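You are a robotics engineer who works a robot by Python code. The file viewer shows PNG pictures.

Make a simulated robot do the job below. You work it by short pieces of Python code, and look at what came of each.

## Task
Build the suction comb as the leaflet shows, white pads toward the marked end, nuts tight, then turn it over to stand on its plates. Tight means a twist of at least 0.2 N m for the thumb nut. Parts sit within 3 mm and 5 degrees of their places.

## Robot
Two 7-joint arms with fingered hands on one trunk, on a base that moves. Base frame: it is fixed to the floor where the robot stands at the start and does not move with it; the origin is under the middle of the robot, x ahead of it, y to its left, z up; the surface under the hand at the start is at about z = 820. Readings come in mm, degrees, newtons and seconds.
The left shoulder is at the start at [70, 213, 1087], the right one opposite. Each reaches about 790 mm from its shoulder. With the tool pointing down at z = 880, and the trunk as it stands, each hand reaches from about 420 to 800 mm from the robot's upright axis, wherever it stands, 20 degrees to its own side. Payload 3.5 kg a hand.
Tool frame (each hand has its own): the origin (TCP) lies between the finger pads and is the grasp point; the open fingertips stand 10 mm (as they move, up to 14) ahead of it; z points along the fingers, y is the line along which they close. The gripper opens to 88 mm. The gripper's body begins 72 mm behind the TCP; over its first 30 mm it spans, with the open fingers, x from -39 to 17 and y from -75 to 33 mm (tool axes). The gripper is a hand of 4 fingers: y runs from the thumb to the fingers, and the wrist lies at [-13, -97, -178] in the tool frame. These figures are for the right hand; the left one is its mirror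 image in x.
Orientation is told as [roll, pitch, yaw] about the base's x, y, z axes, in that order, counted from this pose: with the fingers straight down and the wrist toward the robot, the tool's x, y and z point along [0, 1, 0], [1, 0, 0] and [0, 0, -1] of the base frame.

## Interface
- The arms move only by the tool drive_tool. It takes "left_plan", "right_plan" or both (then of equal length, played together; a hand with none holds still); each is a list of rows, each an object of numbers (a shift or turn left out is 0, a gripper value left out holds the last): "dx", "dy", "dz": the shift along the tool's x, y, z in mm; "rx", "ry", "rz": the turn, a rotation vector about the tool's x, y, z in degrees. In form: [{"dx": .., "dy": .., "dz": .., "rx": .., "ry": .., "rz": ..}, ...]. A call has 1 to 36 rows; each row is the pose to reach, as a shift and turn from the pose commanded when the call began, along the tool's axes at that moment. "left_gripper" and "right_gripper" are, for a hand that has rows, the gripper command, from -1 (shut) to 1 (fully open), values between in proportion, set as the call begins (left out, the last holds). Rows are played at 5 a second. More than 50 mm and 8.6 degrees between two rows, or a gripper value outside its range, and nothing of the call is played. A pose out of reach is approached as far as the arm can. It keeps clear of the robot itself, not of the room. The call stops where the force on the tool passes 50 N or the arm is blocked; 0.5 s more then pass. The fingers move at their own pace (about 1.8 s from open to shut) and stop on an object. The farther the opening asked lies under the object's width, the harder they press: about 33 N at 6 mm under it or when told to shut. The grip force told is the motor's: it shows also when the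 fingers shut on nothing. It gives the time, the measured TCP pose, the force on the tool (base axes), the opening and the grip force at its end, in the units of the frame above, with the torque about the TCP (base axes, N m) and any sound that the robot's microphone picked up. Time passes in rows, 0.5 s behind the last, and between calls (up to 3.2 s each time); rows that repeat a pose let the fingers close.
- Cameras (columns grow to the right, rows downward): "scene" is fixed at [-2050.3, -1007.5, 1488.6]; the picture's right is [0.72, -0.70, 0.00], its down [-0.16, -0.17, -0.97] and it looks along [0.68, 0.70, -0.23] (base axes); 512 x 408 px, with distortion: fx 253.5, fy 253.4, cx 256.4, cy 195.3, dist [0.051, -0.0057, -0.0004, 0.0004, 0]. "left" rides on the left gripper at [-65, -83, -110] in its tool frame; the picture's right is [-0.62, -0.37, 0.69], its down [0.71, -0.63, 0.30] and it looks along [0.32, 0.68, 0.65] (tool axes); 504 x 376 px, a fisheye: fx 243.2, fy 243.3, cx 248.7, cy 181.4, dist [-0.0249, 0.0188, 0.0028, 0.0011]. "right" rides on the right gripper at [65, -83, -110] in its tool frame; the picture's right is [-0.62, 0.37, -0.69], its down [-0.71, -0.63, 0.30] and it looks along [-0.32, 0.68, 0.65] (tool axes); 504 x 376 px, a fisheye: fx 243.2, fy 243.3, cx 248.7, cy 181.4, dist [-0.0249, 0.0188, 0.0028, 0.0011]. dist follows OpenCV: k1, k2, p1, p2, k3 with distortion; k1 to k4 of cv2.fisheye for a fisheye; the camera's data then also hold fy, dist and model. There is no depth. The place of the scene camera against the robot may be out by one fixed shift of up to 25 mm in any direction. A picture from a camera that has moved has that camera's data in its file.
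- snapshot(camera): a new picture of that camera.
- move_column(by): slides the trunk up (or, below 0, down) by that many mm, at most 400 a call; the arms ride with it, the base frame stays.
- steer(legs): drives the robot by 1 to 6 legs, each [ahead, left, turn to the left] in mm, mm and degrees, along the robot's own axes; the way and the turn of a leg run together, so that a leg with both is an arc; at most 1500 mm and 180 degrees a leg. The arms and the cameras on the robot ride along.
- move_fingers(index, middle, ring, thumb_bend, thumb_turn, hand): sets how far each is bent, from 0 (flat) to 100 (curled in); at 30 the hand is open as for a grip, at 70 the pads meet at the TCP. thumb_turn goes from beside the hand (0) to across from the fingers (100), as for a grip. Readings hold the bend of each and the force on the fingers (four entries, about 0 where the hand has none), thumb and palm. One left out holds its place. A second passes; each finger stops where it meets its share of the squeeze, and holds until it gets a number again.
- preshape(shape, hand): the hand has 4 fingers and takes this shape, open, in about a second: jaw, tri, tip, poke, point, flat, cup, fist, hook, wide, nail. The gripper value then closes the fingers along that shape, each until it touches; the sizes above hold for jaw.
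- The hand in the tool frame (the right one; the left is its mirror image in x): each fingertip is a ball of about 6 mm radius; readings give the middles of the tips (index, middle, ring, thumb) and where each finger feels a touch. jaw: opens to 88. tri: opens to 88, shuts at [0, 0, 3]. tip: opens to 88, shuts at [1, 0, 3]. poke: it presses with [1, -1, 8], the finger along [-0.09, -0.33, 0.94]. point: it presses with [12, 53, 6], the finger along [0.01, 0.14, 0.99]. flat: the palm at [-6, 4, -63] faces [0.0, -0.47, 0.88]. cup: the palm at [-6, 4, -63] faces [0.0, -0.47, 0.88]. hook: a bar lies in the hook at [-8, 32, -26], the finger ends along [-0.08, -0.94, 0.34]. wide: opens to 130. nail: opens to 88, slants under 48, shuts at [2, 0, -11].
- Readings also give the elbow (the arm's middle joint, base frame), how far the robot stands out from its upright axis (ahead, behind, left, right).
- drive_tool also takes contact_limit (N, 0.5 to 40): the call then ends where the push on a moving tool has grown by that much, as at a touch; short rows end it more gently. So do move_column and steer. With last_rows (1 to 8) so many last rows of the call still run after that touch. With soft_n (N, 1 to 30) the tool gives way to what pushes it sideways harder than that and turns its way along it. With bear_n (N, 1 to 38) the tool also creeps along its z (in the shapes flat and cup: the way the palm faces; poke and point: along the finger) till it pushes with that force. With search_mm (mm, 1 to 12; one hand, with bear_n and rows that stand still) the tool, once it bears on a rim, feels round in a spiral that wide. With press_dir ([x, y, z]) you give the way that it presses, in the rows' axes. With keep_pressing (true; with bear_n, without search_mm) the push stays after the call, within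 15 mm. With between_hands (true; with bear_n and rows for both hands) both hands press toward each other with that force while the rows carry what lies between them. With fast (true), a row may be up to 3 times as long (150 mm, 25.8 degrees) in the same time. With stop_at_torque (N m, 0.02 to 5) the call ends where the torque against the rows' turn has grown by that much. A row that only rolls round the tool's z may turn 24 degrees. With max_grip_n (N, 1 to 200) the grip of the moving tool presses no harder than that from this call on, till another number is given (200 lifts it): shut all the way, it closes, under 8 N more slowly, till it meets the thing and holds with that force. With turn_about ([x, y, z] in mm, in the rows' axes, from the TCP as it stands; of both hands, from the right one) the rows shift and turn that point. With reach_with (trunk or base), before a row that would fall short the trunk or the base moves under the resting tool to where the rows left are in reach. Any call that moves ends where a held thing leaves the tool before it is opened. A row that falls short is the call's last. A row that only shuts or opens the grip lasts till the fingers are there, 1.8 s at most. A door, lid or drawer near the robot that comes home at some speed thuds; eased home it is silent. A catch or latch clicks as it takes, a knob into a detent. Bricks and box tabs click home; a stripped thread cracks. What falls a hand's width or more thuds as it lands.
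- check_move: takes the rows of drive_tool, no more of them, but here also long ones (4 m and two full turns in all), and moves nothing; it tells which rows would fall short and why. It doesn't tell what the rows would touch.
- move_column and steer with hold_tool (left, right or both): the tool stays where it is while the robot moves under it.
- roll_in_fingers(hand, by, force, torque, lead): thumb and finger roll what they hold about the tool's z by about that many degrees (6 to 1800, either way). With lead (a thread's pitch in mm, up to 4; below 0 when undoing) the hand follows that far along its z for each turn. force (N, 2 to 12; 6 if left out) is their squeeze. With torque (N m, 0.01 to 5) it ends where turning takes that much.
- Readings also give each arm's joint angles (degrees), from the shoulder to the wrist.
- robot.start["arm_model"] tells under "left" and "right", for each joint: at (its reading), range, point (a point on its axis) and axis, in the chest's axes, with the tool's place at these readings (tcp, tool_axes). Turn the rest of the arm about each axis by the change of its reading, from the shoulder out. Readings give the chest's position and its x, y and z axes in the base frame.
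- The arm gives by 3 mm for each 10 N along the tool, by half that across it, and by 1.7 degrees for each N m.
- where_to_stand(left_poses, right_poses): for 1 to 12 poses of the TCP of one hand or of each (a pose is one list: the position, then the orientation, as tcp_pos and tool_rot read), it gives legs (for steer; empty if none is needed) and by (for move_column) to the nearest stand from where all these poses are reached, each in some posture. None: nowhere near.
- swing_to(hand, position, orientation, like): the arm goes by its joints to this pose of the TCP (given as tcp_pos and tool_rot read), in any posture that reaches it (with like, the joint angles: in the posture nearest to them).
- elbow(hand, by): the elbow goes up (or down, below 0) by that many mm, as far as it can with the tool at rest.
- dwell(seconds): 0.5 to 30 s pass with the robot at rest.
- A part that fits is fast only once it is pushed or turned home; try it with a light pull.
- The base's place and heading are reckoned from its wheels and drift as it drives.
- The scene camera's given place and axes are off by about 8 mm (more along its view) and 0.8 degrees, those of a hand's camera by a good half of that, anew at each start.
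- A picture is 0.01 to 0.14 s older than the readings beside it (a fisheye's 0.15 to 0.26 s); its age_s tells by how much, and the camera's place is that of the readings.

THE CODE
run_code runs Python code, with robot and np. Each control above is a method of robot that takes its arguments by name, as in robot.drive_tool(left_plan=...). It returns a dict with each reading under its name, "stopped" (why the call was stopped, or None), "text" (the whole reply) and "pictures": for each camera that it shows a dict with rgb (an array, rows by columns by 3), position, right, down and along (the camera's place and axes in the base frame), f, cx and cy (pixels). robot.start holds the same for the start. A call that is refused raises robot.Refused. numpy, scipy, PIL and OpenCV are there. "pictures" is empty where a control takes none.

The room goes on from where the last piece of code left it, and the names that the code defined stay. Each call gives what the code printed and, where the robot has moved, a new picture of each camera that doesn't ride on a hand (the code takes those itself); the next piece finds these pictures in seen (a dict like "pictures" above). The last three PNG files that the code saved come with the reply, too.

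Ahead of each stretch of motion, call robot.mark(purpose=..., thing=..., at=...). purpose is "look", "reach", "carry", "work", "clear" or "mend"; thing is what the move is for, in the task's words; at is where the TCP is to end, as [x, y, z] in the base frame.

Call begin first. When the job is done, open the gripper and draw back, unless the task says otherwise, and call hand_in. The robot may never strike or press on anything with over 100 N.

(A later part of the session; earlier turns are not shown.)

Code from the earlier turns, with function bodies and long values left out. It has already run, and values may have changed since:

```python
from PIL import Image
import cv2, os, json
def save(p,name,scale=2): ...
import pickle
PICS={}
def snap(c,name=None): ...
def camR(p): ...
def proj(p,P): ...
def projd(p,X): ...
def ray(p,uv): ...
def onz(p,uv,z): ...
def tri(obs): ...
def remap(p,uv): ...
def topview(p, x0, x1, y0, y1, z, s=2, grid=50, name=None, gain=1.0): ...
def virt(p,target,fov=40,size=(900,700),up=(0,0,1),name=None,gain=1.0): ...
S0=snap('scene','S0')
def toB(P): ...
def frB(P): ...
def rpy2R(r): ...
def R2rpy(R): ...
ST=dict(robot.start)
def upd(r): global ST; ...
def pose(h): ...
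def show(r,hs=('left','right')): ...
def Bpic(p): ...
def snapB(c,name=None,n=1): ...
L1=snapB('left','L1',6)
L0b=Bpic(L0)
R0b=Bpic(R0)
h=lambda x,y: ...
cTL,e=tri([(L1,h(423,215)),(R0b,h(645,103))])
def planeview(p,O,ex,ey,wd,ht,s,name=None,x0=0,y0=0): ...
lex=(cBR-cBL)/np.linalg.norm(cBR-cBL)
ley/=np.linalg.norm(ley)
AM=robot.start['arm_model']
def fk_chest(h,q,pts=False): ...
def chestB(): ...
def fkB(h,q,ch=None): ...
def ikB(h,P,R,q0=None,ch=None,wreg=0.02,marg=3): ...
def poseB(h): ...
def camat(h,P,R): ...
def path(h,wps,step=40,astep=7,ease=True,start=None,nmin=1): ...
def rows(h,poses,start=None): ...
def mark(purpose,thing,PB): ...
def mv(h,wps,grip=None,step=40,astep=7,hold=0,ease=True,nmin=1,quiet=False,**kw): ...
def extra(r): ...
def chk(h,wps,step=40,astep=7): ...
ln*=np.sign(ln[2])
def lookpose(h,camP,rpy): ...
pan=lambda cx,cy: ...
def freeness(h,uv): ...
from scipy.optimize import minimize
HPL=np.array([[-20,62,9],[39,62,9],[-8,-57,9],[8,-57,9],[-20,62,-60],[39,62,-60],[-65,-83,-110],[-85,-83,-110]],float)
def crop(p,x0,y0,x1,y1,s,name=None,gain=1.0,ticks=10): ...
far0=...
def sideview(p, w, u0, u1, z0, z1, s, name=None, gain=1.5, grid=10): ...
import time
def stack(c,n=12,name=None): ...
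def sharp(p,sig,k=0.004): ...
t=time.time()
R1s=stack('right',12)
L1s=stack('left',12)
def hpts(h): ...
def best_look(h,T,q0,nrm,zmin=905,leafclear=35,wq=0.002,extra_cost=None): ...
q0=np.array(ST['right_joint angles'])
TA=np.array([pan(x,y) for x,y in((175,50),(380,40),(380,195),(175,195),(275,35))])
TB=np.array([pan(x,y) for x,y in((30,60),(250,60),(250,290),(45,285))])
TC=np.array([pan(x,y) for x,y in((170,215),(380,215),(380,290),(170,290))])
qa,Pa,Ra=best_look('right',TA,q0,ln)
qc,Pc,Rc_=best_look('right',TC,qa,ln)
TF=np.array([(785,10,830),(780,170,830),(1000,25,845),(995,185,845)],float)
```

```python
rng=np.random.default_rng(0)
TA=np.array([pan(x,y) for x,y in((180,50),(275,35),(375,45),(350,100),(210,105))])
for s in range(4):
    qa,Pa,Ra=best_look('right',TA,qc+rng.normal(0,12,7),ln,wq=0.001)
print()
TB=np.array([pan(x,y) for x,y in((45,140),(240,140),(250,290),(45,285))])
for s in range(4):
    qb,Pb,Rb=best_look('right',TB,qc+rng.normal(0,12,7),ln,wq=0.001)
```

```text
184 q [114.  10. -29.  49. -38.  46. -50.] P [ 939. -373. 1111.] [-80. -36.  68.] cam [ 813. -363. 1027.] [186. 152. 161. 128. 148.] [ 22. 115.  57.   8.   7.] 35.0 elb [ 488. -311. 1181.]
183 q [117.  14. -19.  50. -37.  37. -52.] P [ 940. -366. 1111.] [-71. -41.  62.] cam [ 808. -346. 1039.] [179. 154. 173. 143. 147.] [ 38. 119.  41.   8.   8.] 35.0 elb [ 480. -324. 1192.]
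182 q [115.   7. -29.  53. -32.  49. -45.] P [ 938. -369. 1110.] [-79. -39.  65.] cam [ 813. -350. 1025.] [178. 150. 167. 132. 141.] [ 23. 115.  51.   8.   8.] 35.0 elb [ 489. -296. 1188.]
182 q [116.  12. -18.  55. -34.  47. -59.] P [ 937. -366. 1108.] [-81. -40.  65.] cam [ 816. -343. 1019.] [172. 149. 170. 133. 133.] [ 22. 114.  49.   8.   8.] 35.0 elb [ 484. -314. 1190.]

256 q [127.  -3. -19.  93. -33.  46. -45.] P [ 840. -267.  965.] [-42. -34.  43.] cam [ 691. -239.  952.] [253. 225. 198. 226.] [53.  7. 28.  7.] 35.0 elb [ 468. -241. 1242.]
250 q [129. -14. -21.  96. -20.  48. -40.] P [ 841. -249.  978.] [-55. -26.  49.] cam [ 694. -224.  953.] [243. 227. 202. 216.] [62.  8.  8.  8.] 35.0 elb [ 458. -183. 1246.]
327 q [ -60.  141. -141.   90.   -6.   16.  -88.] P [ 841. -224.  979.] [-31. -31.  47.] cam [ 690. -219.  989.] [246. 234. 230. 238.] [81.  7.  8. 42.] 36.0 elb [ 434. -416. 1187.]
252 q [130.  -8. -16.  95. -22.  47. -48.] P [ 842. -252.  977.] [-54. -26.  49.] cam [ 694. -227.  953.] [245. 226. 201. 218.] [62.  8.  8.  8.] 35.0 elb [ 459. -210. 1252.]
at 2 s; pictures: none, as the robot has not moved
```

```python
def resample(h,wps,n,step,astep):
    return path(h,wps,step,astep,True,nmin=n)
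def mv2(wl,wr,gl=None,gr=None,step=40,astep=7,hold=0,check=False,quiet=False,**kw):
    n=max(len(path('left',wl,step,astep)),len(path('right',wr,step,astep)))
    a={}
    for h,w,g in(('left',wl,gl),('right',wr,gr)):
        ps=resample(h,w,n,step,astep);ps+=[ps[-1]]*hold;a[h+'_plan']=rows(h,ps)
        if g is not None and not check:a[h+'_gripper']=float(g)
    if check: print(robot.check_move(**a)['text']);return
    r=upd(robot.drive_tool(**a,**kw))
    if not quiet: show(r);extra(r)
    return r
wl=[((735,60,1090),rpy2R((3,0,18))),((800,146,960),rpy2R((6,-1,35)))]
wr=[((760,-420,1100),rpy2R((-28,-22,28))),((925,-365,1098),rpy2R((-65,-38,60)))]
for P,R in path('right',wr)[::3]+[ (np.array(wr[-1][0]),wr[-1][1])]:
    print(P.round(),((hpts('right')@R.T+P-cTL)@ln).min().round())
p=camat('right',*wr[-1]);print(p['position'],freeness('right',proj(p,TA)))
mv2(wl,wr,check=True)
```

```text
[ 512. -471. 1085.] 344.0
[ 627. -447. 1092.] 256.0
[ 741. -424. 1099.] 171.0
[ 835. -395. 1099.] 103.0
[ 916. -368. 1098.] 45.0
[ 925 -365 1098] 39.0
[ 785.98108033 -349.9243405  1038.57917481] [60.22236391 99.37118968 44.76261349 41.00067466 46.70345477]
every row is in reach
left fingertips at the last pose, as now bent (base frame): [[845.0, -161.0, 960.0], [843.0, -147.0, 960.0], [840.0, -134.0, 965.0], [748.0, -178.0, 960.0]]
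right fingertips at the last pose, as now bent (base frame): [[750.0, -661.0, 1126.0], [749.0, -671.0, 1136.0], [744.0, -679.0, 1147.0], [687.0, -712.0, 1069.0]]
at 2 s; pictures: scene
```

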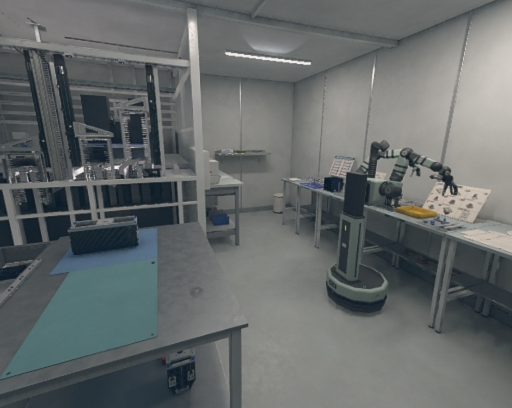

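```python
mark('look','the leaflet and the mark on the frame',wr[-1][0])
r=mv2(wl,wr,step=45,astep=7.5)
R2=stack('right',12,'R2');L2=stack('left',12,'L2')
planeview(sharp(R2,.8),cTL,lex,ley,290,190,5,'a.png',x0=135,y0=20)
save(sharp(L2,.5),'b.png',2)
topview(sharp(L2,.5),760,1030,-20,210,842,4.5,50,'c.png')
```

```text
t 6.0 stopped None
left B [800.8 147.6 961.4] rpyB [ 6.  -1.3 34.8] F [ 0.   0.7 -0.8] T [-0.04  0.01  0.  ] open 87.5 grip 0.0 q [122.7, -1.8, 35.2, 58.7, 65.3, -17.3, -1.1]
right B [ 924.8 -362.7 1100.1] rpyB [-64.7 -37.8  59.7] F [ 0.2  0.2 -0.6] T [0.03 0.01 0.02] open 87.7 grip 0.2 q [119.6, 3.8, -37.9, 59.4, -40.3, 43.6, -36.9]
   > left joints allow a turn about the tool's z of: [110.0, -20.0]
   > right joints allow a turn about the tool's z of: [170.0, -50.0]
at 6 s; pictures: scene, a.png, b.png, c.png
```

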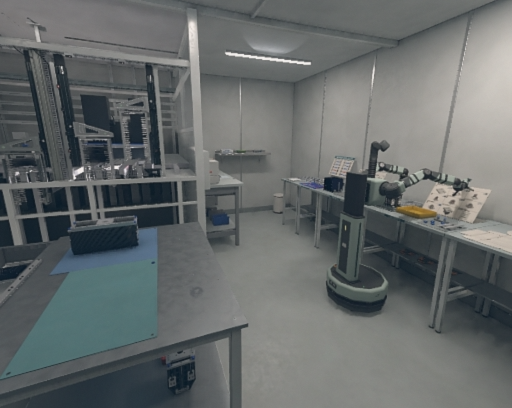

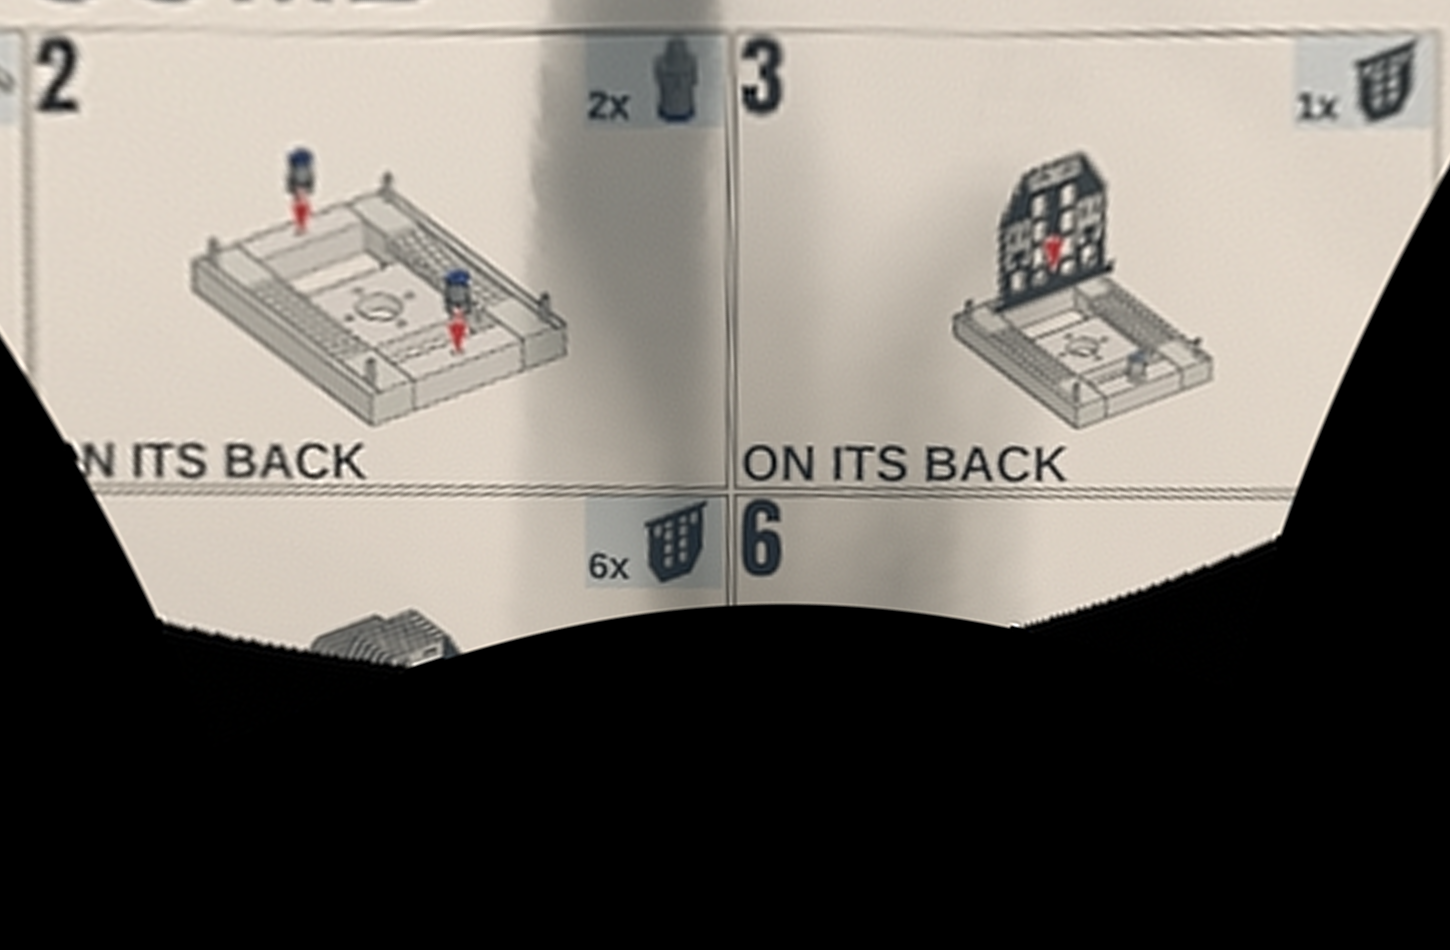

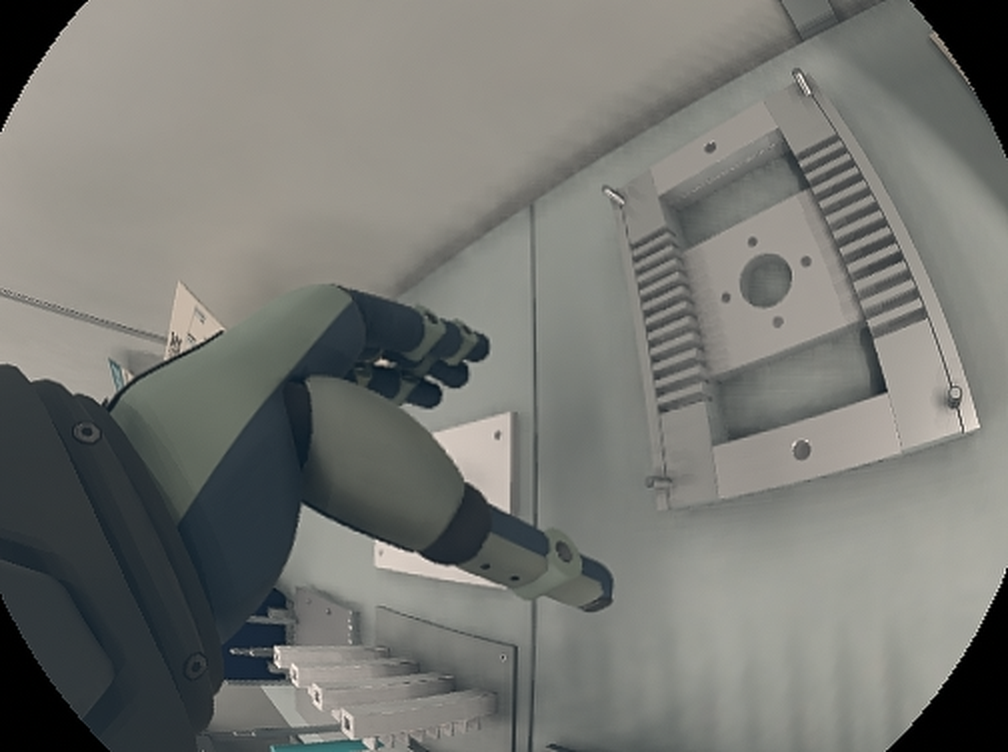

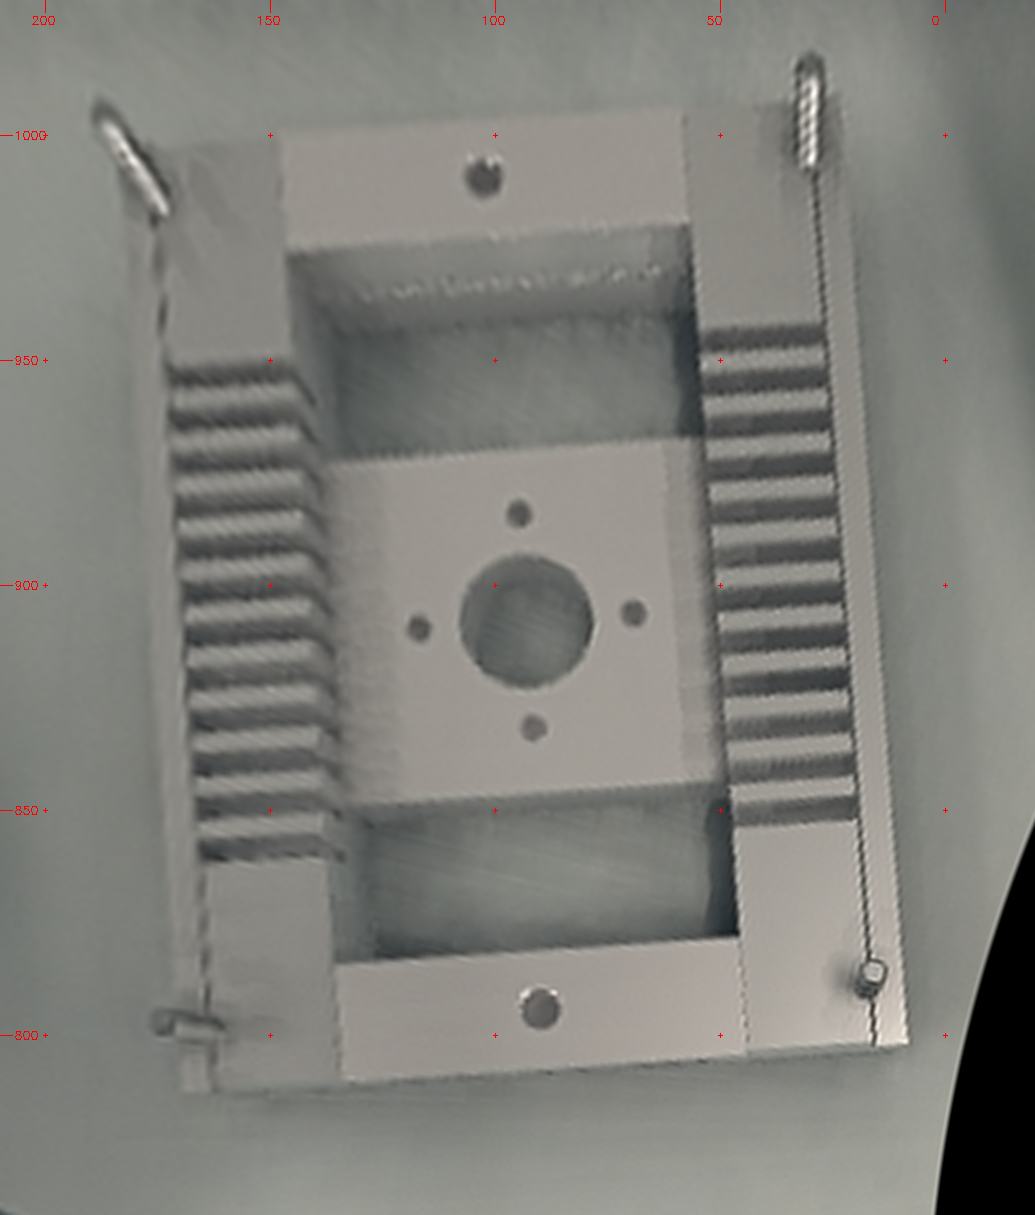

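```python
TC=np.array([pan(x,y) for x,y in((170,215),(380,220),(380,290),(185,290),(210,140),(350,140))])
for s in range(3):
    qc2,Pc,Rc_=best_look('right',TC,np.array(ST['right_joint angles'])+rng.normal(0,8,7),ln,wq=0.001)
```

```text
235 q [114.   1. -47.  79. -58.  52. -43.] P [ 844. -379.  967.] [-46. -35.  48.] cam [ 696. -357.  946.] [219. 197. 195. 207. 228. 219.] [52. 50.  8.  8. 81.  8.] 35.0 elb [ 496. -272. 1187.]
234 q [120.   2. -37.  85. -50.  50. -56.] P [ 840. -375.  970.] [-54. -30.  49.] cam [ 694. -349.  940.] [215. 201. 197. 201. 228. 223.] [39. 62.  8.  8. 76. 15.] 35.0 elb [ 485. -274. 1211.]
251 q [133.   8. -19.  95. -12.  29. -19.] P [ 802. -409.  940.] [-18. -27.   5.] cam [ 684. -322.  980.] [221. 235. 240. 221. 229. 241.] [16. 44. 49.  8. 23.  8.] 35.0 elb [ 450. -295. 1264.]
at 6 s; pictures: none, as the robot has not moved
```

```python
wr=[((838,-375,970),rpy2R((-50,-33,49)))]
print([((hpts('right')@R.T+P-cTL)@ln).min().round() for P,R in path('right',wr)])
mark('look','the leaflet',wr[-1][0])
r=mv('right',wr)
R3=stack('right',14,'R3')
planeview(sharp(R3,.8),cTL,lex,ley,420,300,3.3,'a.png')
planeview(sharp(R3,.8),cTL,lex,ley,270,100,5.5,'b.png',x0=140,y0=200)
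planeview(sharp(L2,.5),cTL,lex,ley,200,300,4,'c.png')
```

```text
[np.float64(40.0), np.float64(40.0), np.float64(40.0), np.float64(40.0), np.float64(40.0), np.float64(40.0)]
t 7.8 stopped None
right B [ 838.4 -375.1  969.9] rpyB [-50.  -33.4  49.2] F [-0.6 -0.4 -0.1] T [0.03 0.   0.02] open 87.7 grip 0.1 q [116.2, 0.4, -44.0, 83.4, -57.6, 53.1, -49.9]
   > right joints allow a turn about the tool's z of: [200.0, -160.0]
at 8 s; pictures: scene, a.png, b.png, c.png
```

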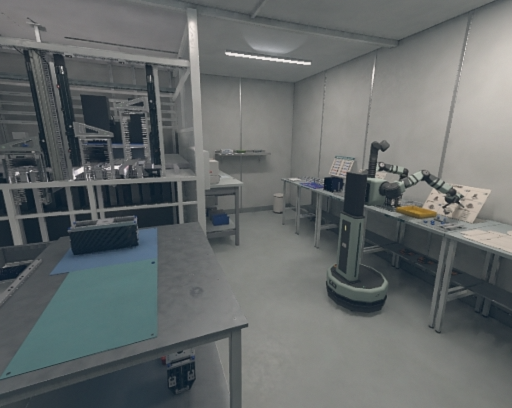

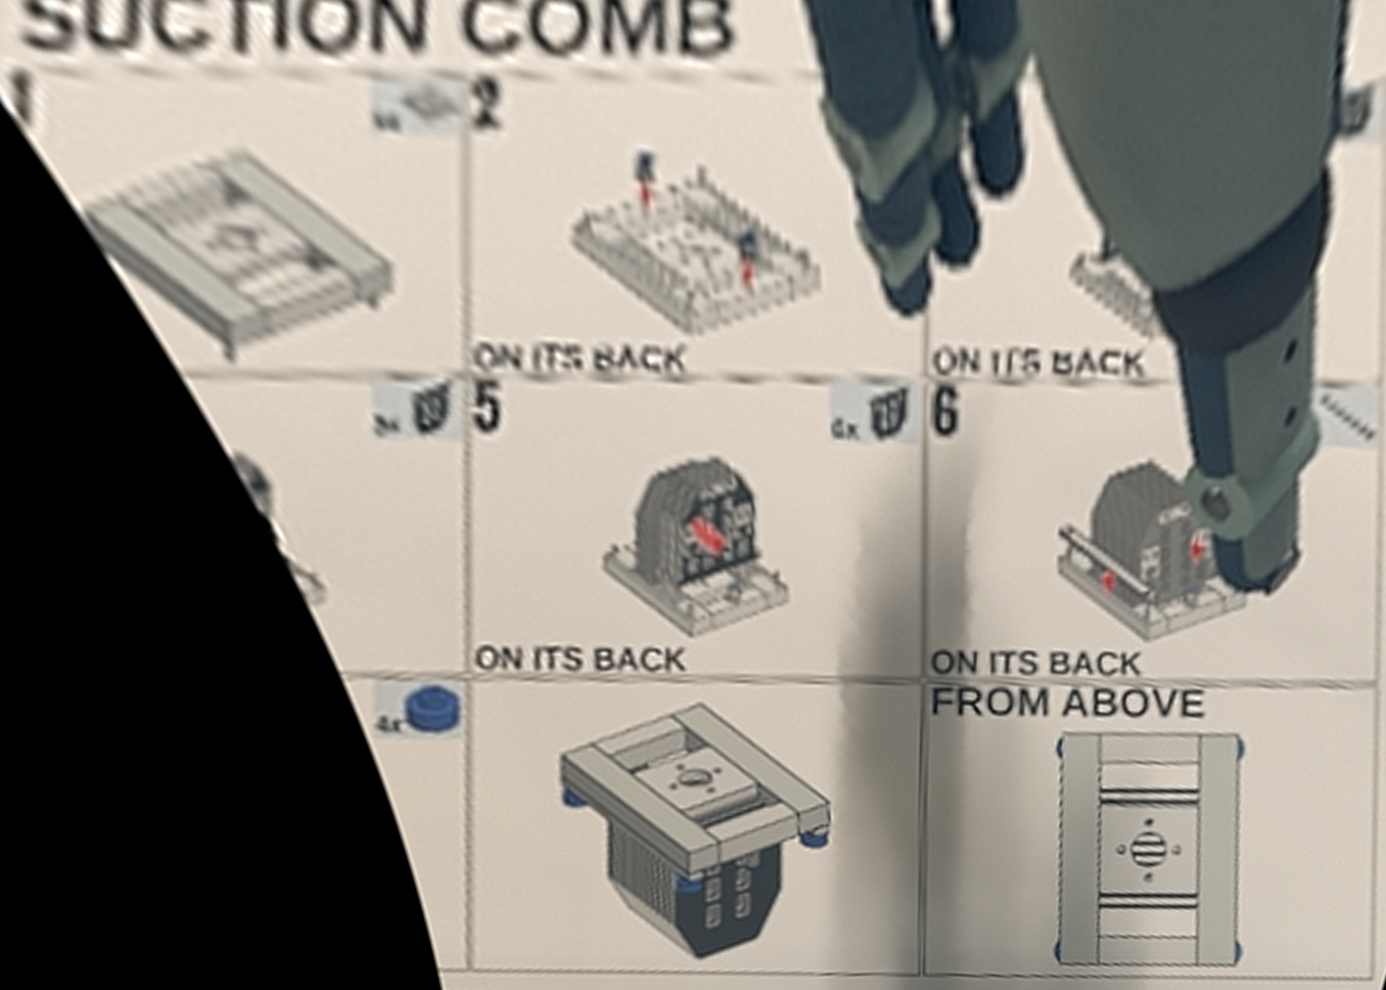

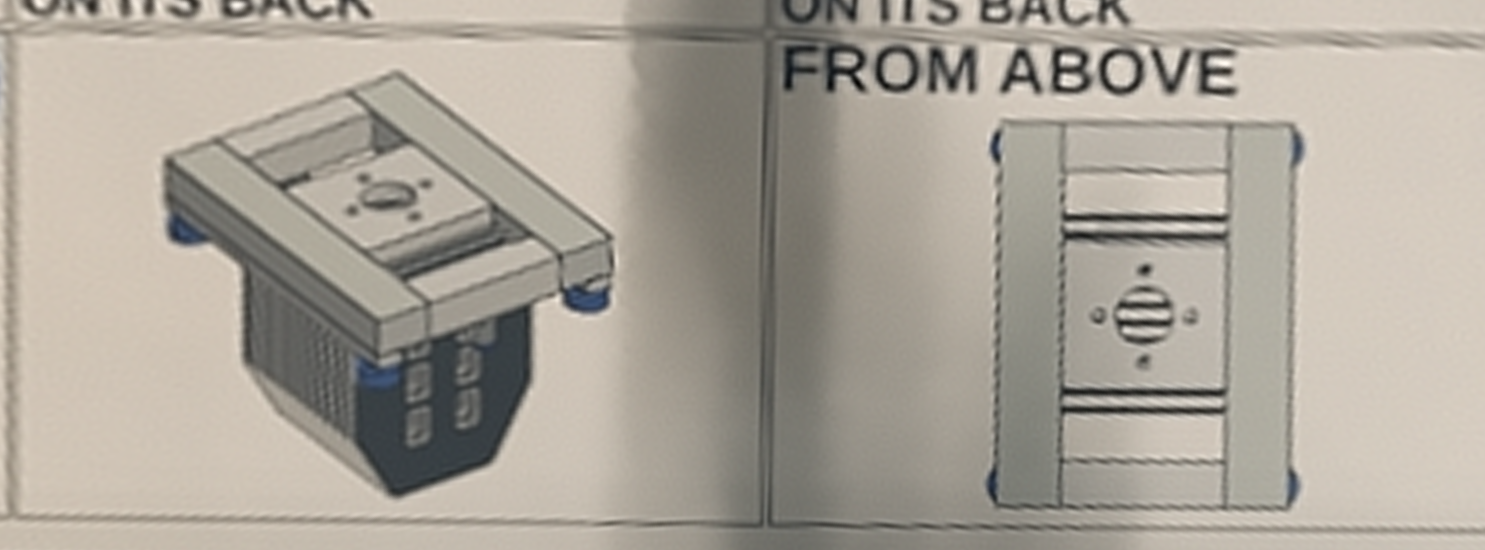

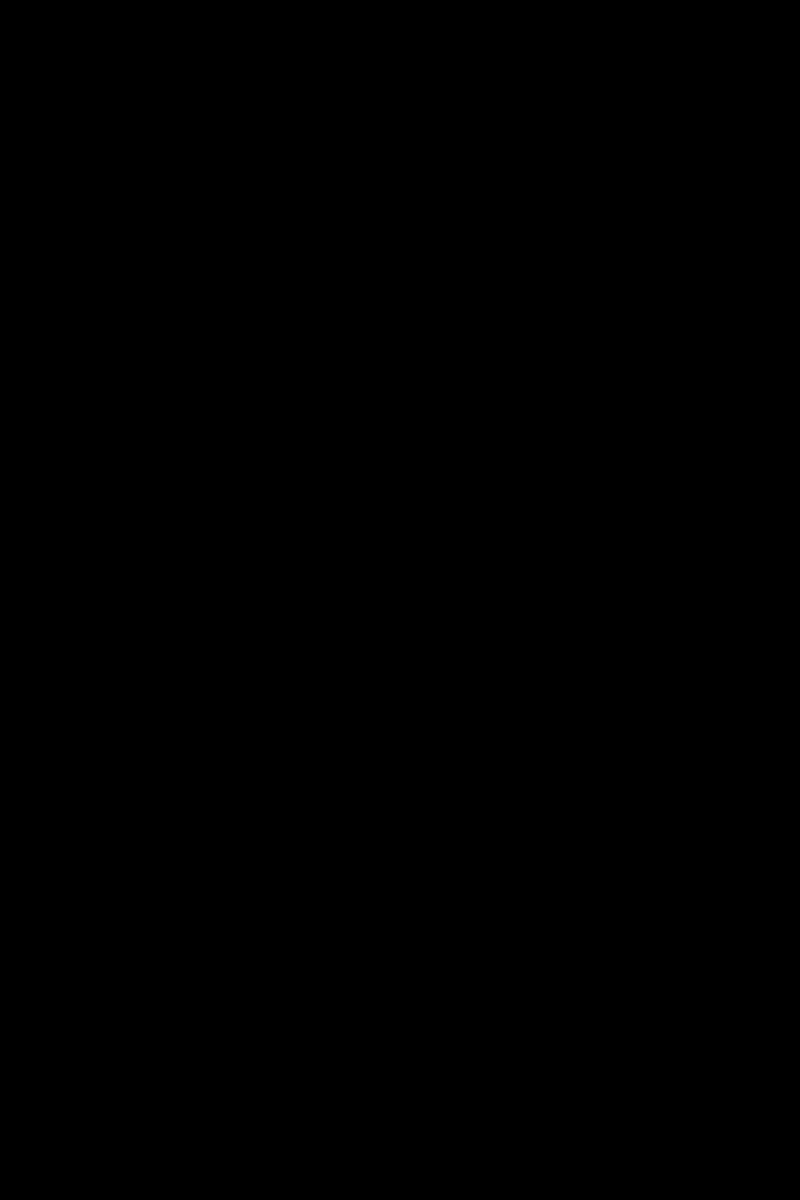

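```python
def stretch(im,lo=1,hi=99.5):
    a=im.astype(float);l,h_=np.percentile(a,[lo,hi]);return np.clip((a-l)/(h_-l)*255,0,255).astype(np.uint8)
a=virt(sharp(L0b,.5,.03),(850,95,835),24,(700,500))['rgb'];b=virt(sharp(L1s,.5),(850,95,835),24,(700,500))['rgb'];c=virt(sharp(R0b,.8,.03),(850,95,835),20,(700,500))['rgb'];d=virt(sharp(L2,.5),(890,95,835),60,(700,500))['rgb']
Image.fromarray(np.vstack([np.hstack([stretch(a),stretch(b)]),np.hstack([stretch(c),stretch(d)])])).save('a.png')
Image.fromarray(stretch(crop(sharp(L2,.5),290,20,500,270,5,ticks=0))).save('b.png')
save(R3,'c.png')
```

```text
at 8 s; pictures: a.png, b.png, c.png
```

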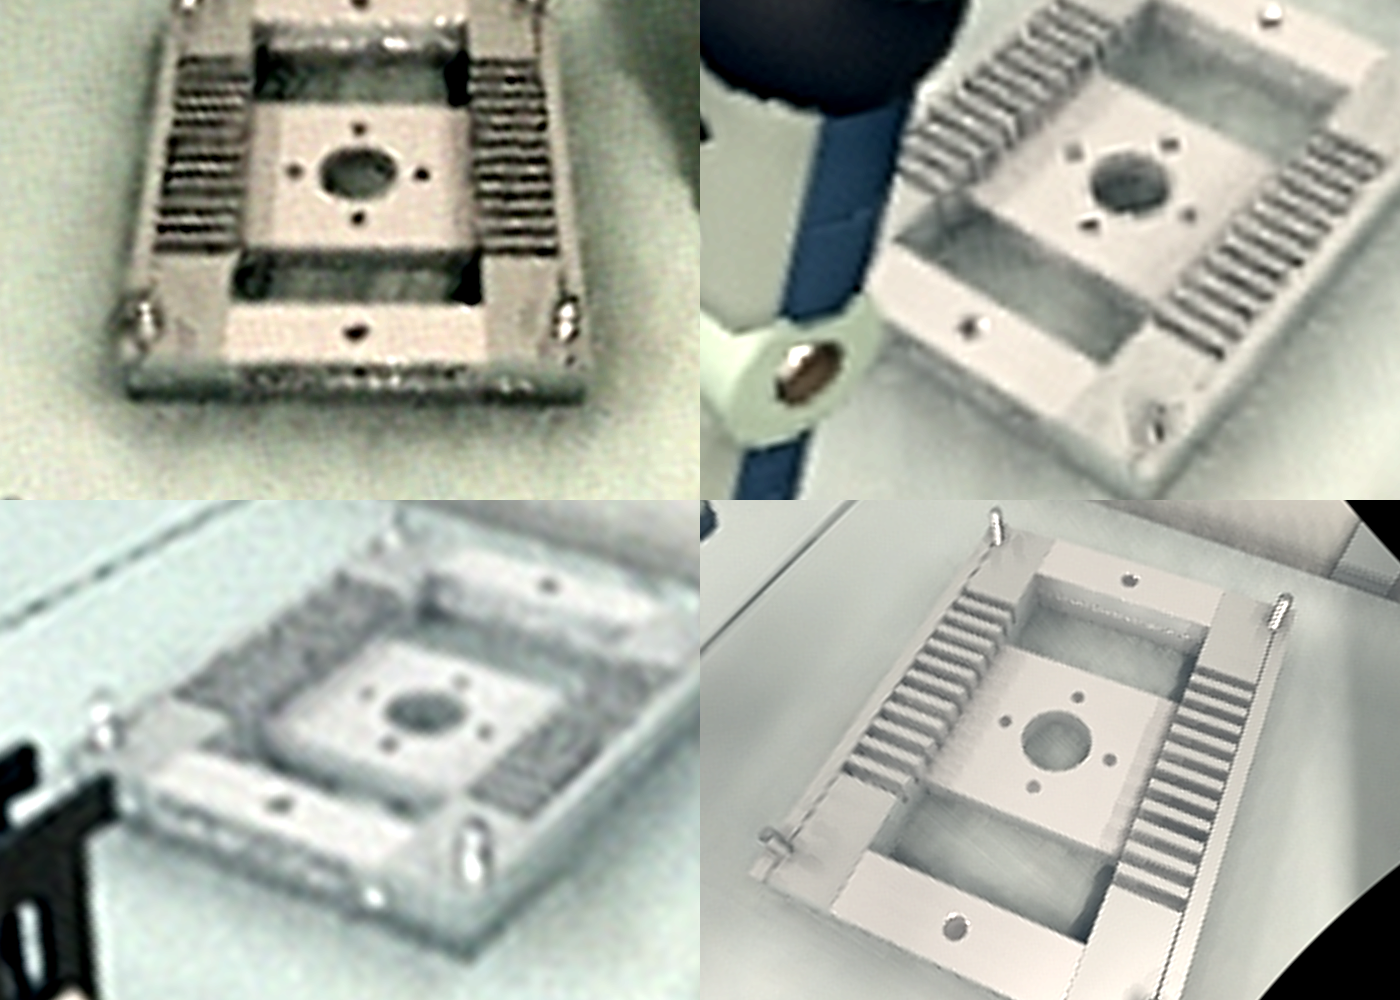

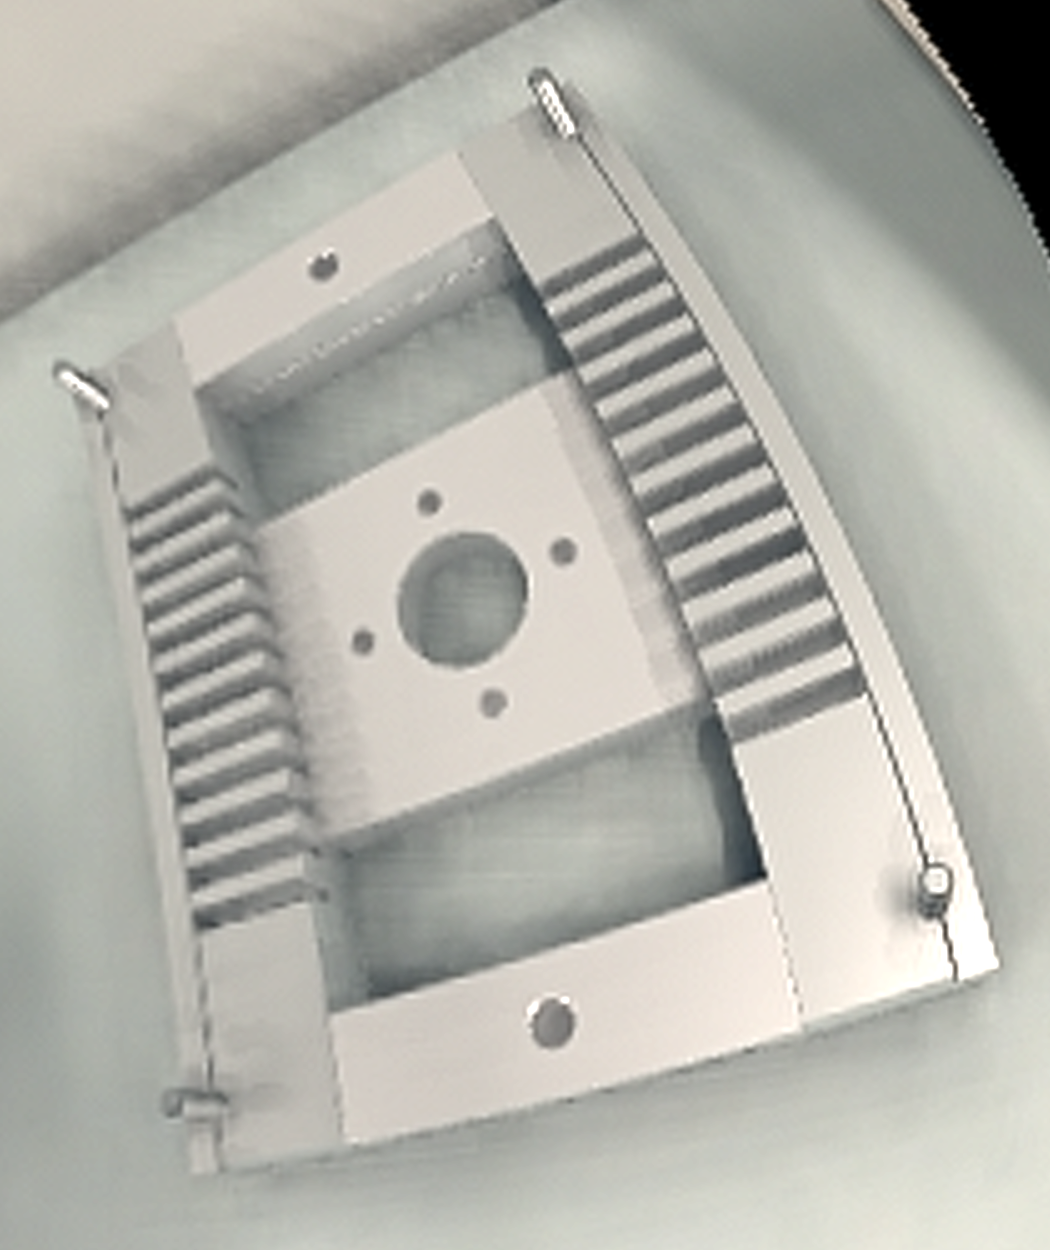

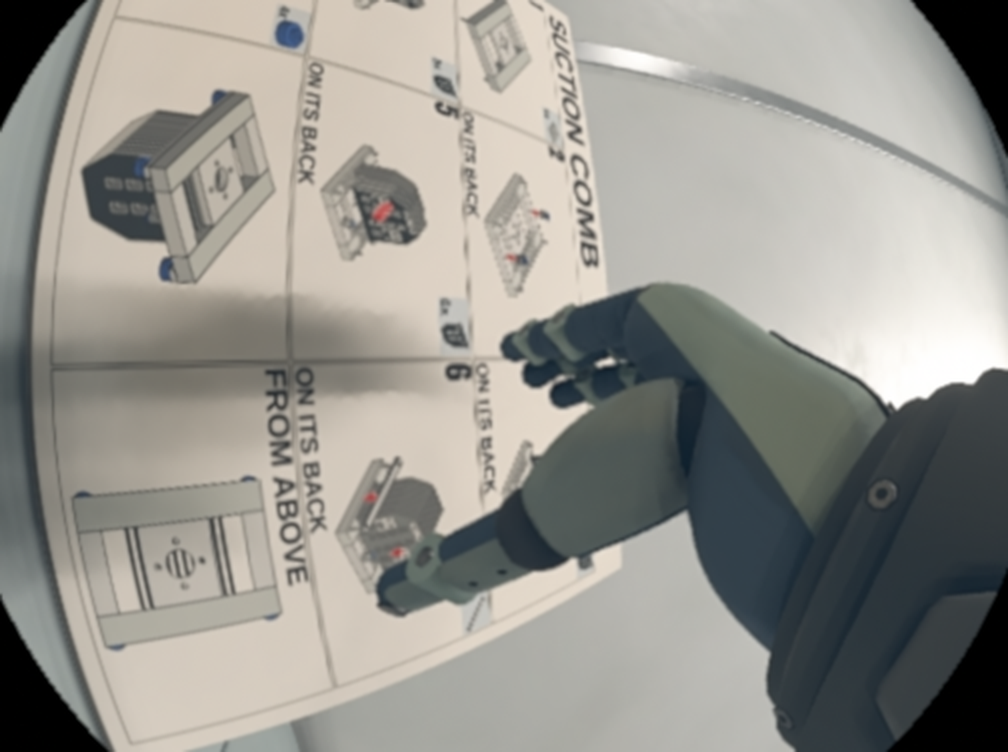

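```python
planeview(sharp(R2,.8),cTL,lex,ley,95,70,14,'a.png',x0=163,y0=42)
planeview(sharp(R2,.8),cTL,lex,ley,75,70,14,'b.png',x0=315,y0=42)
Image.fromarray(np.hstack([planeview(sharp(R3,.8),cTL,lex,ley,95,90,8,x0=163,y0=207),planeview(sharp(R3,.8),cTL,lex,ley,80,90,8,x0=310,y0=122)])).save('c.png')
```

```text
at 8 s; pictures: a.png, b.png, c.png
```

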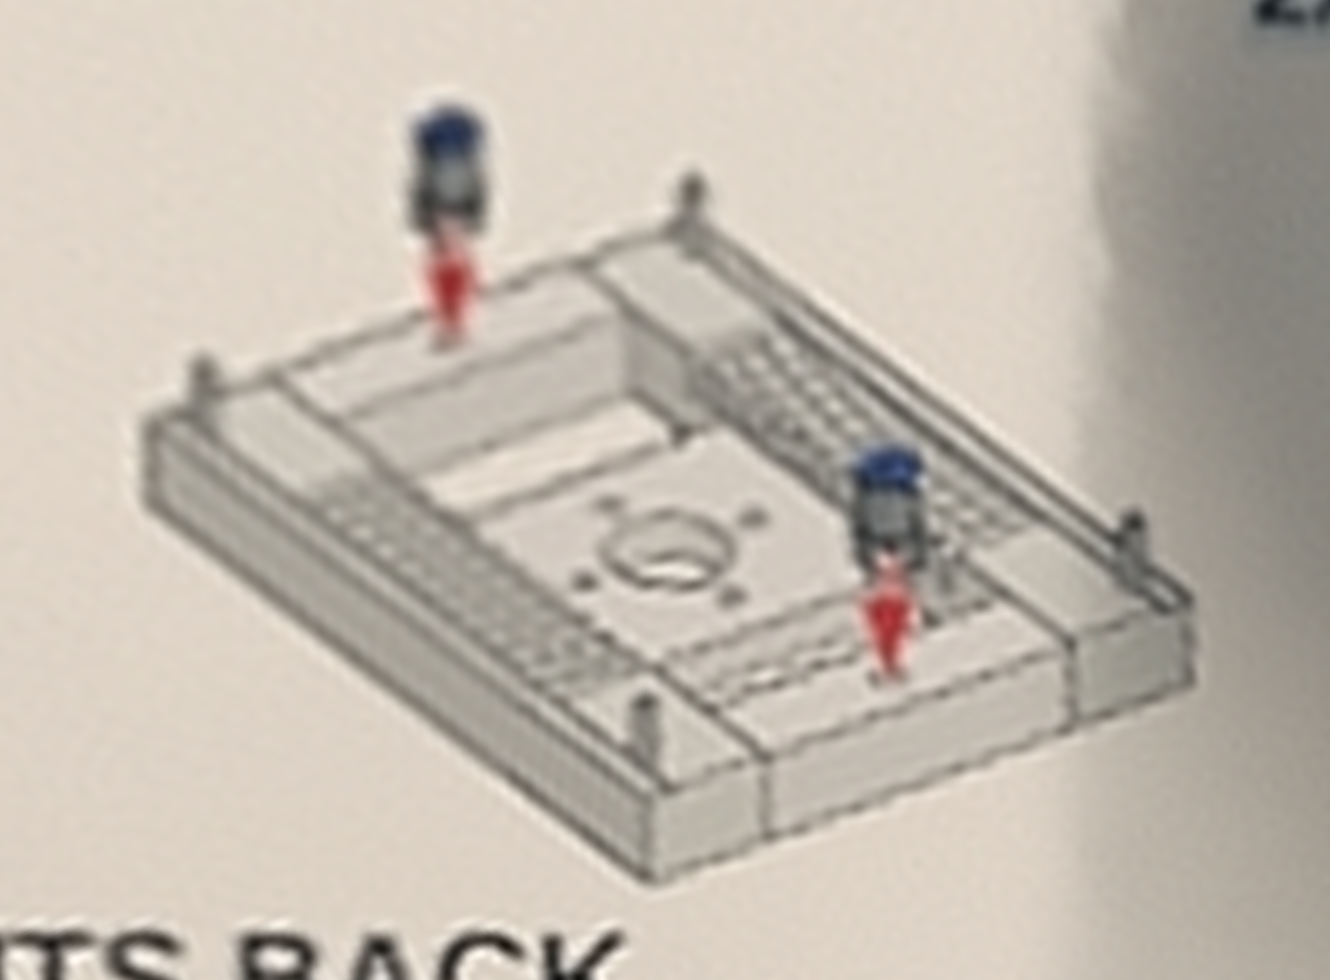

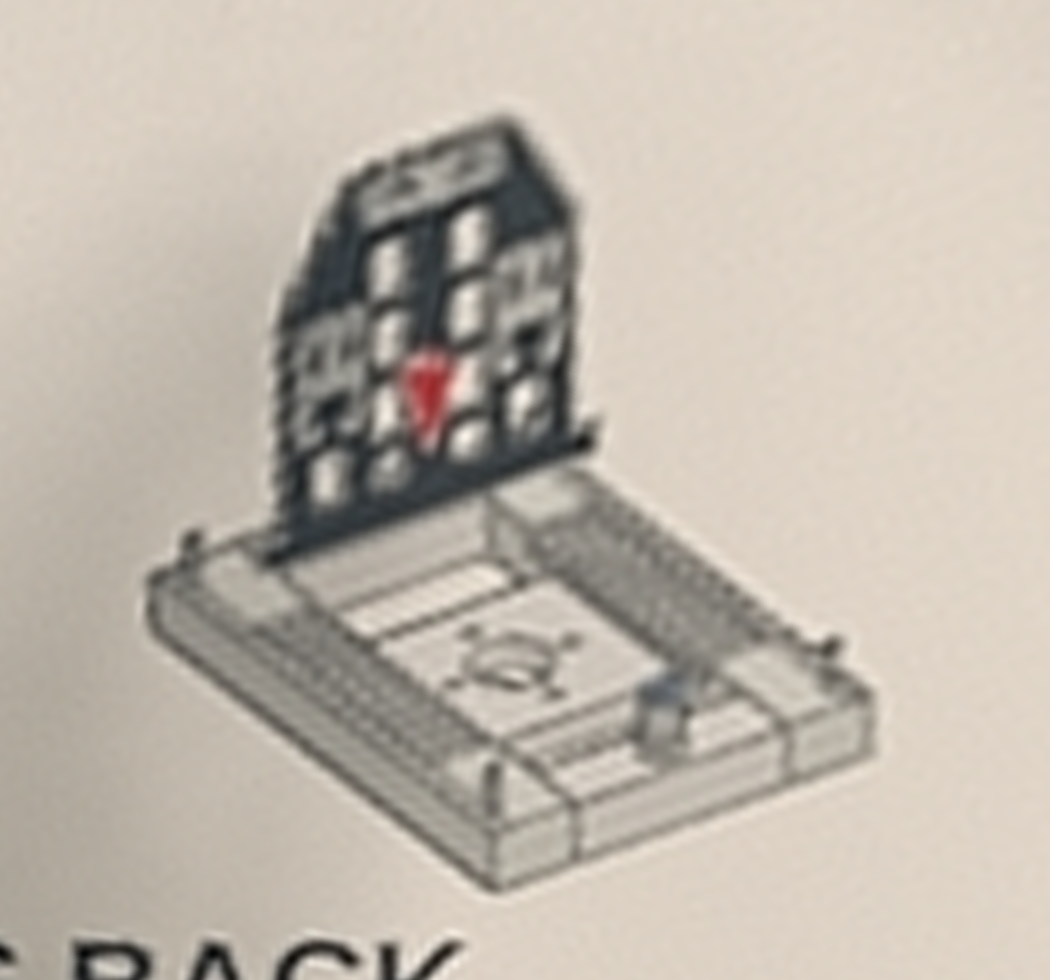

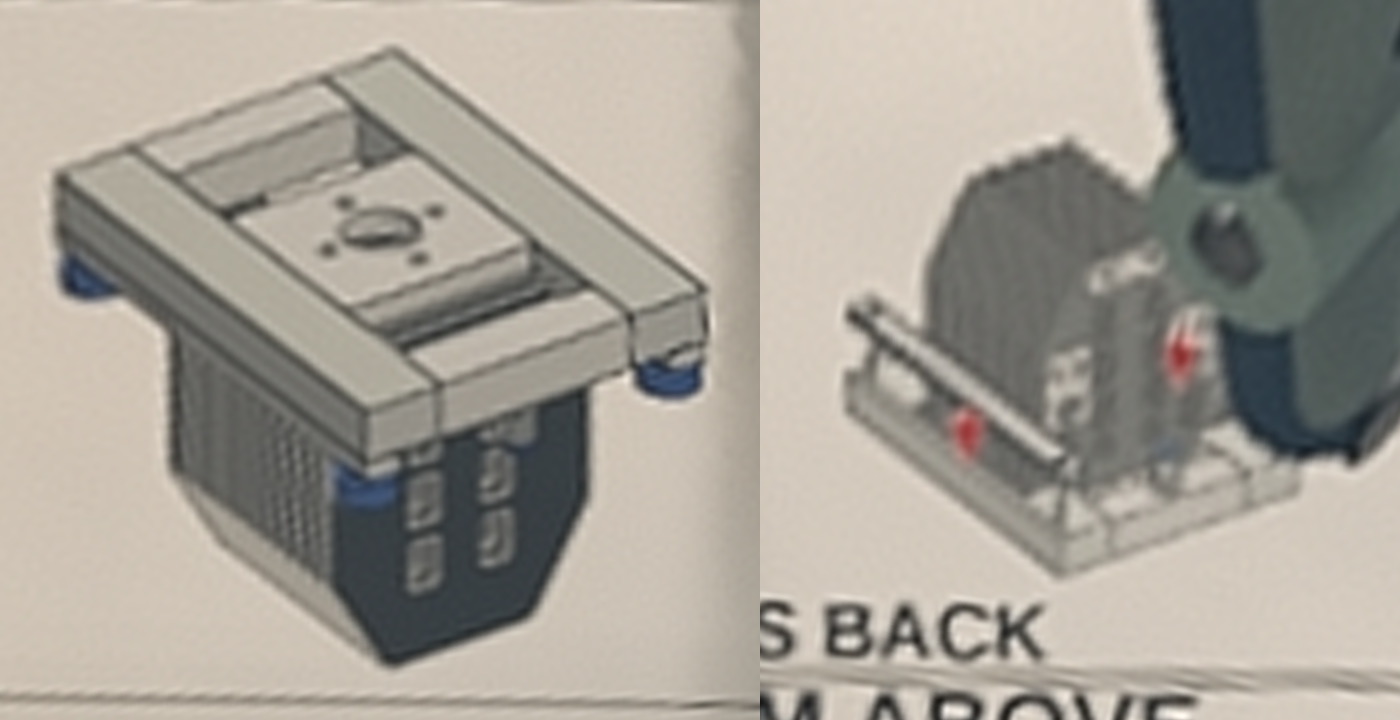

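```python
# frame points from the flattened views, triangulated
def back(p,u,w,z): return tuple(proj(p,np.array([u,w,z],float)))
tv=lambda c,r,x1,y1,s:(x1-r/s,y1-c/s)
for nm,a,b,c in(('hole near',(540,1008),(1087-700,757),(387,754)),('hole far',(484,177),(1041-700,114),(341,116)),('c1',(518,513),(1082-700,381),(362,390)),('c2',(633,613),(1173-700,459),(452,472)),('c3',(533,728),(1092-700,550),(375,562)),('c4',(419,628),(1001-700,471),(283,481))):
    o=[(L2,back(L2,*tv(*a,1030,210,4.5),842)),(L1,back(L1,*tv(*b,1020,200,3.5),842)),(L0b,back(L0b,*tv(*c,1020,200,3.5),842))]
    X,e=tri(o);print(nm,X.round(1),e)
SEEDS={'left':[[150,-8,60,70,67,-35,-13],[120,-2,35,60,65,-17,-1],[100,30,60,90,30,0,-40],[150,20,70,110,40,-40,40],[60,60,60,90,0,20,60],[40,20,30,90,0,0,-60]]}
SEEDS['right']=[[a,b,-c,d,-e,f,-g] for a,b,c,d,e,f,g in SEEDS['left']]
def reach(h,P,R,su,sw,zc=1087,marg=5,n=6):
    ch=(np.array([su,sw,zc],float),np.eye(3));best=(None,1e9)
    for s in SEEDS[h][:n]:
        q,e=ikB(h,P,R,s,ch,wreg=0.004,marg=marg)
        if e<best[1]:best=(q,e)
        if e<1:break
    return best
Y=lambda y:rpy2R((0,0,y))
for su,sw,zc in((200,30,1087),(250,30,1087),(250,30,1180),(280,30,1150)):
    out=[]
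    for nm,h,P,R in(('lift','left',(897,96,829),Y(4)),('pick0','right',(563,-4,968),Y(90)),('pick11','right',(563,238,968),Y(90)),('ins far','left',(903,110,990),Y(0)),('ins near','left',(797,110,990),Y(0)),
        ('fitfar','right',(943,100,865),Y(25)),('fitnear','right',(757,100,865),Y(40)),('fitpick','right',(632,-350,860),Y(0)),('nutpick','right',(483,-355,830),Y(-20)),('nutFL','right',(940,173,858),Y(30)),('hoR','right',(600,sw-65,1130),rpy2R((90,0,0))),('hoL','left',(600,sw+65,1130),rpy2R((-90,0,0)))):
        q,e=reach(h,P,R,su,sw,zc);out.append(f'{nm}:{e:.0f}')
    print(su,sw,zc,out)
```

```text
hole near [805.5  90.1 840.5] [array([0.4, 0.7]), array([-0.2, -0.4]), array([-0.1,  0.2])]
hole far [989.3 102.8 841.1] [array([0.4, 1.3]), array([-0.1, -0.3]), array([-0.2, -0.2])]
c1 [922.9  98.1 828.9] [array([0.5, 0.9]), array([-0.3, -0.4]), array([-0.1,  0.1])]
c2 [900.5  71.6 827.5] [array([0.2, 0.9]), array([-0.1, -0.4]), array([-0.1,  0. ])]
c3 [872.6  94.6 829. ] [array([0.4, 0.9]), array([-0.1, -0.4]), array([-0.3,  0.1])]
c4 [895.8 121.3 829.4] [array([0.3, 0.9]), array([-0.1, -0.4]), array([-0.2,  0.1])]
200 30 1087 ['lift:0', 'pick0:0', 'pick11:0', 'ins far:0', 'ins near:0', 'fitfar:44', 'fitnear:0', 'fitpick:0', 'nutpick:41', 'nutFL:77', 'hoR:14', 'hoL:15']
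250 30 1087 ['lift:0', 'pick0:0', 'pick11:0', 'ins far:0', 'ins near:0', 'fitfar:10', 'fitnear:0', 'fitpick:0', 'nutpick:62', 'nutFL:45', 'hoR:55', 'hoL:56']
250 30 1180 ['lift:0', 'pick0:0', 'pick11:0', 'ins far:0', 'ins near:0', 'fitfar:20', 'fitnear:0', 'fitpick:0', 'nutpick:15', 'nutFL:54', 'hoR:48', 'hoL:49']
280 30 1150 ['lift:0', 'pick0:12', 'pick11:0', 'ins far:0', 'ins near:0', 'fitfar:0', 'fitnear:0', 'fitpick:0', 'nutpick:40', 'nutFL:24', 'hoR:79', 'hoL:79']
at 8 s; pictures: none, as the robot has not moved
```

```python
for dz in(-100,0,100):
    for du in(380,440,500,560):
        q,e=reach('right',(du,-68,1087+dz),rpy2R((90,0,0)),0,0,1087)
        print(dz,du,q.round(),round(e),fkB('right',q,(np.array([0,0,1087.]),np.eye(3)))[2][3].round())
for nm,h,P,R in(('pick0','right',(563,-4,968),Y(90)),('pick11','right',(563,238,968),Y(90)),('ins far','left',(850,110,990),Y(0)),('ins near','left',(740,110,990),Y(0))):
    for su in(120,170):
        q,e=reach(h,P,R,su,40,1087);print(nm,su,q.round(),round(e))
```

```text
-100 380 [118.  37.  -4. 139. -79.   6. -26.] 9 [ 288. -392. 1171.]
-100 440 [120.  31.  -2. 128. -79.  11. -11.] 0 [ 302. -362. 1189.]
-100 500 [118.  24.  -1. 112. -79.  15.   5.] 0 [ 319. -330. 1191.]
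-100 560 [115.  17.  -3.  94. -79.  18.  21.] 0 [ 336. -298. 1180.]
0 380 [145.  25. -15. 139. -79.   7.   0.] 32 [ 240. -345. 1289.]
0 440 [144.  22. -12. 133. -79.  13.   6.] 0 [ 252. -325. 1290.]
0 500 [138.  16. -10. 117. -79.  16.  20.] 0 [ 276. -298. 1280.]
0 560 [132.  13.  -8. 100. -76.  17.  33.] 0 [ 298. -283. 1260.]
100 380 [ 72.  72. 142. 139.  31.   3.  22.] 21 [ 178. -486. 1077.]
100 440 [163.   9. -19. 130. -79.  12.  32.] 0 [ 177. -269. 1357.]
100 500 [154.   7. -17. 114. -79.  15.  41.] 0 [ 219. -255. 1339.]
100 560 [147.  12.  -8.  98. -69.  12.  48.] 0 [ 248. -279. 1313.]
pick0 120 [144. -18. -18. 100. -72. -23. -48.] 0
pick0 170 [153. -18. -13. 115. -67. -22. -56.] 0
pick11 120 [134. -18.  37.  74. -18. -35. -42.] 0
pick11 170 [142. -18.  39.  87. -19. -27. -39.] 0
ins far 120 [108. -14.   9.  20.  20. -50.  -5.] 0
ins far 170 [121.  -2.  43.  51.  47. -22. -25.] 0
ins near 120 [130.   6.  48.  77.  50. -11. -17.] 0
ins near 170 [135.  11.  51.  92.  52.  -6.  -9.] 0
at 8 s; pictures: none, as the robot has not moved
```

```python
S1=stack('scene',12,'S1')
crop(sharp(S1,.6),300,130,512,345,5.5,'a.png',1.5)
crop(Bpic(S0),300,130,512,345,5.5,'b.png',1.5)
```

```text
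at 8 s; pictures: a.png, b.png
```

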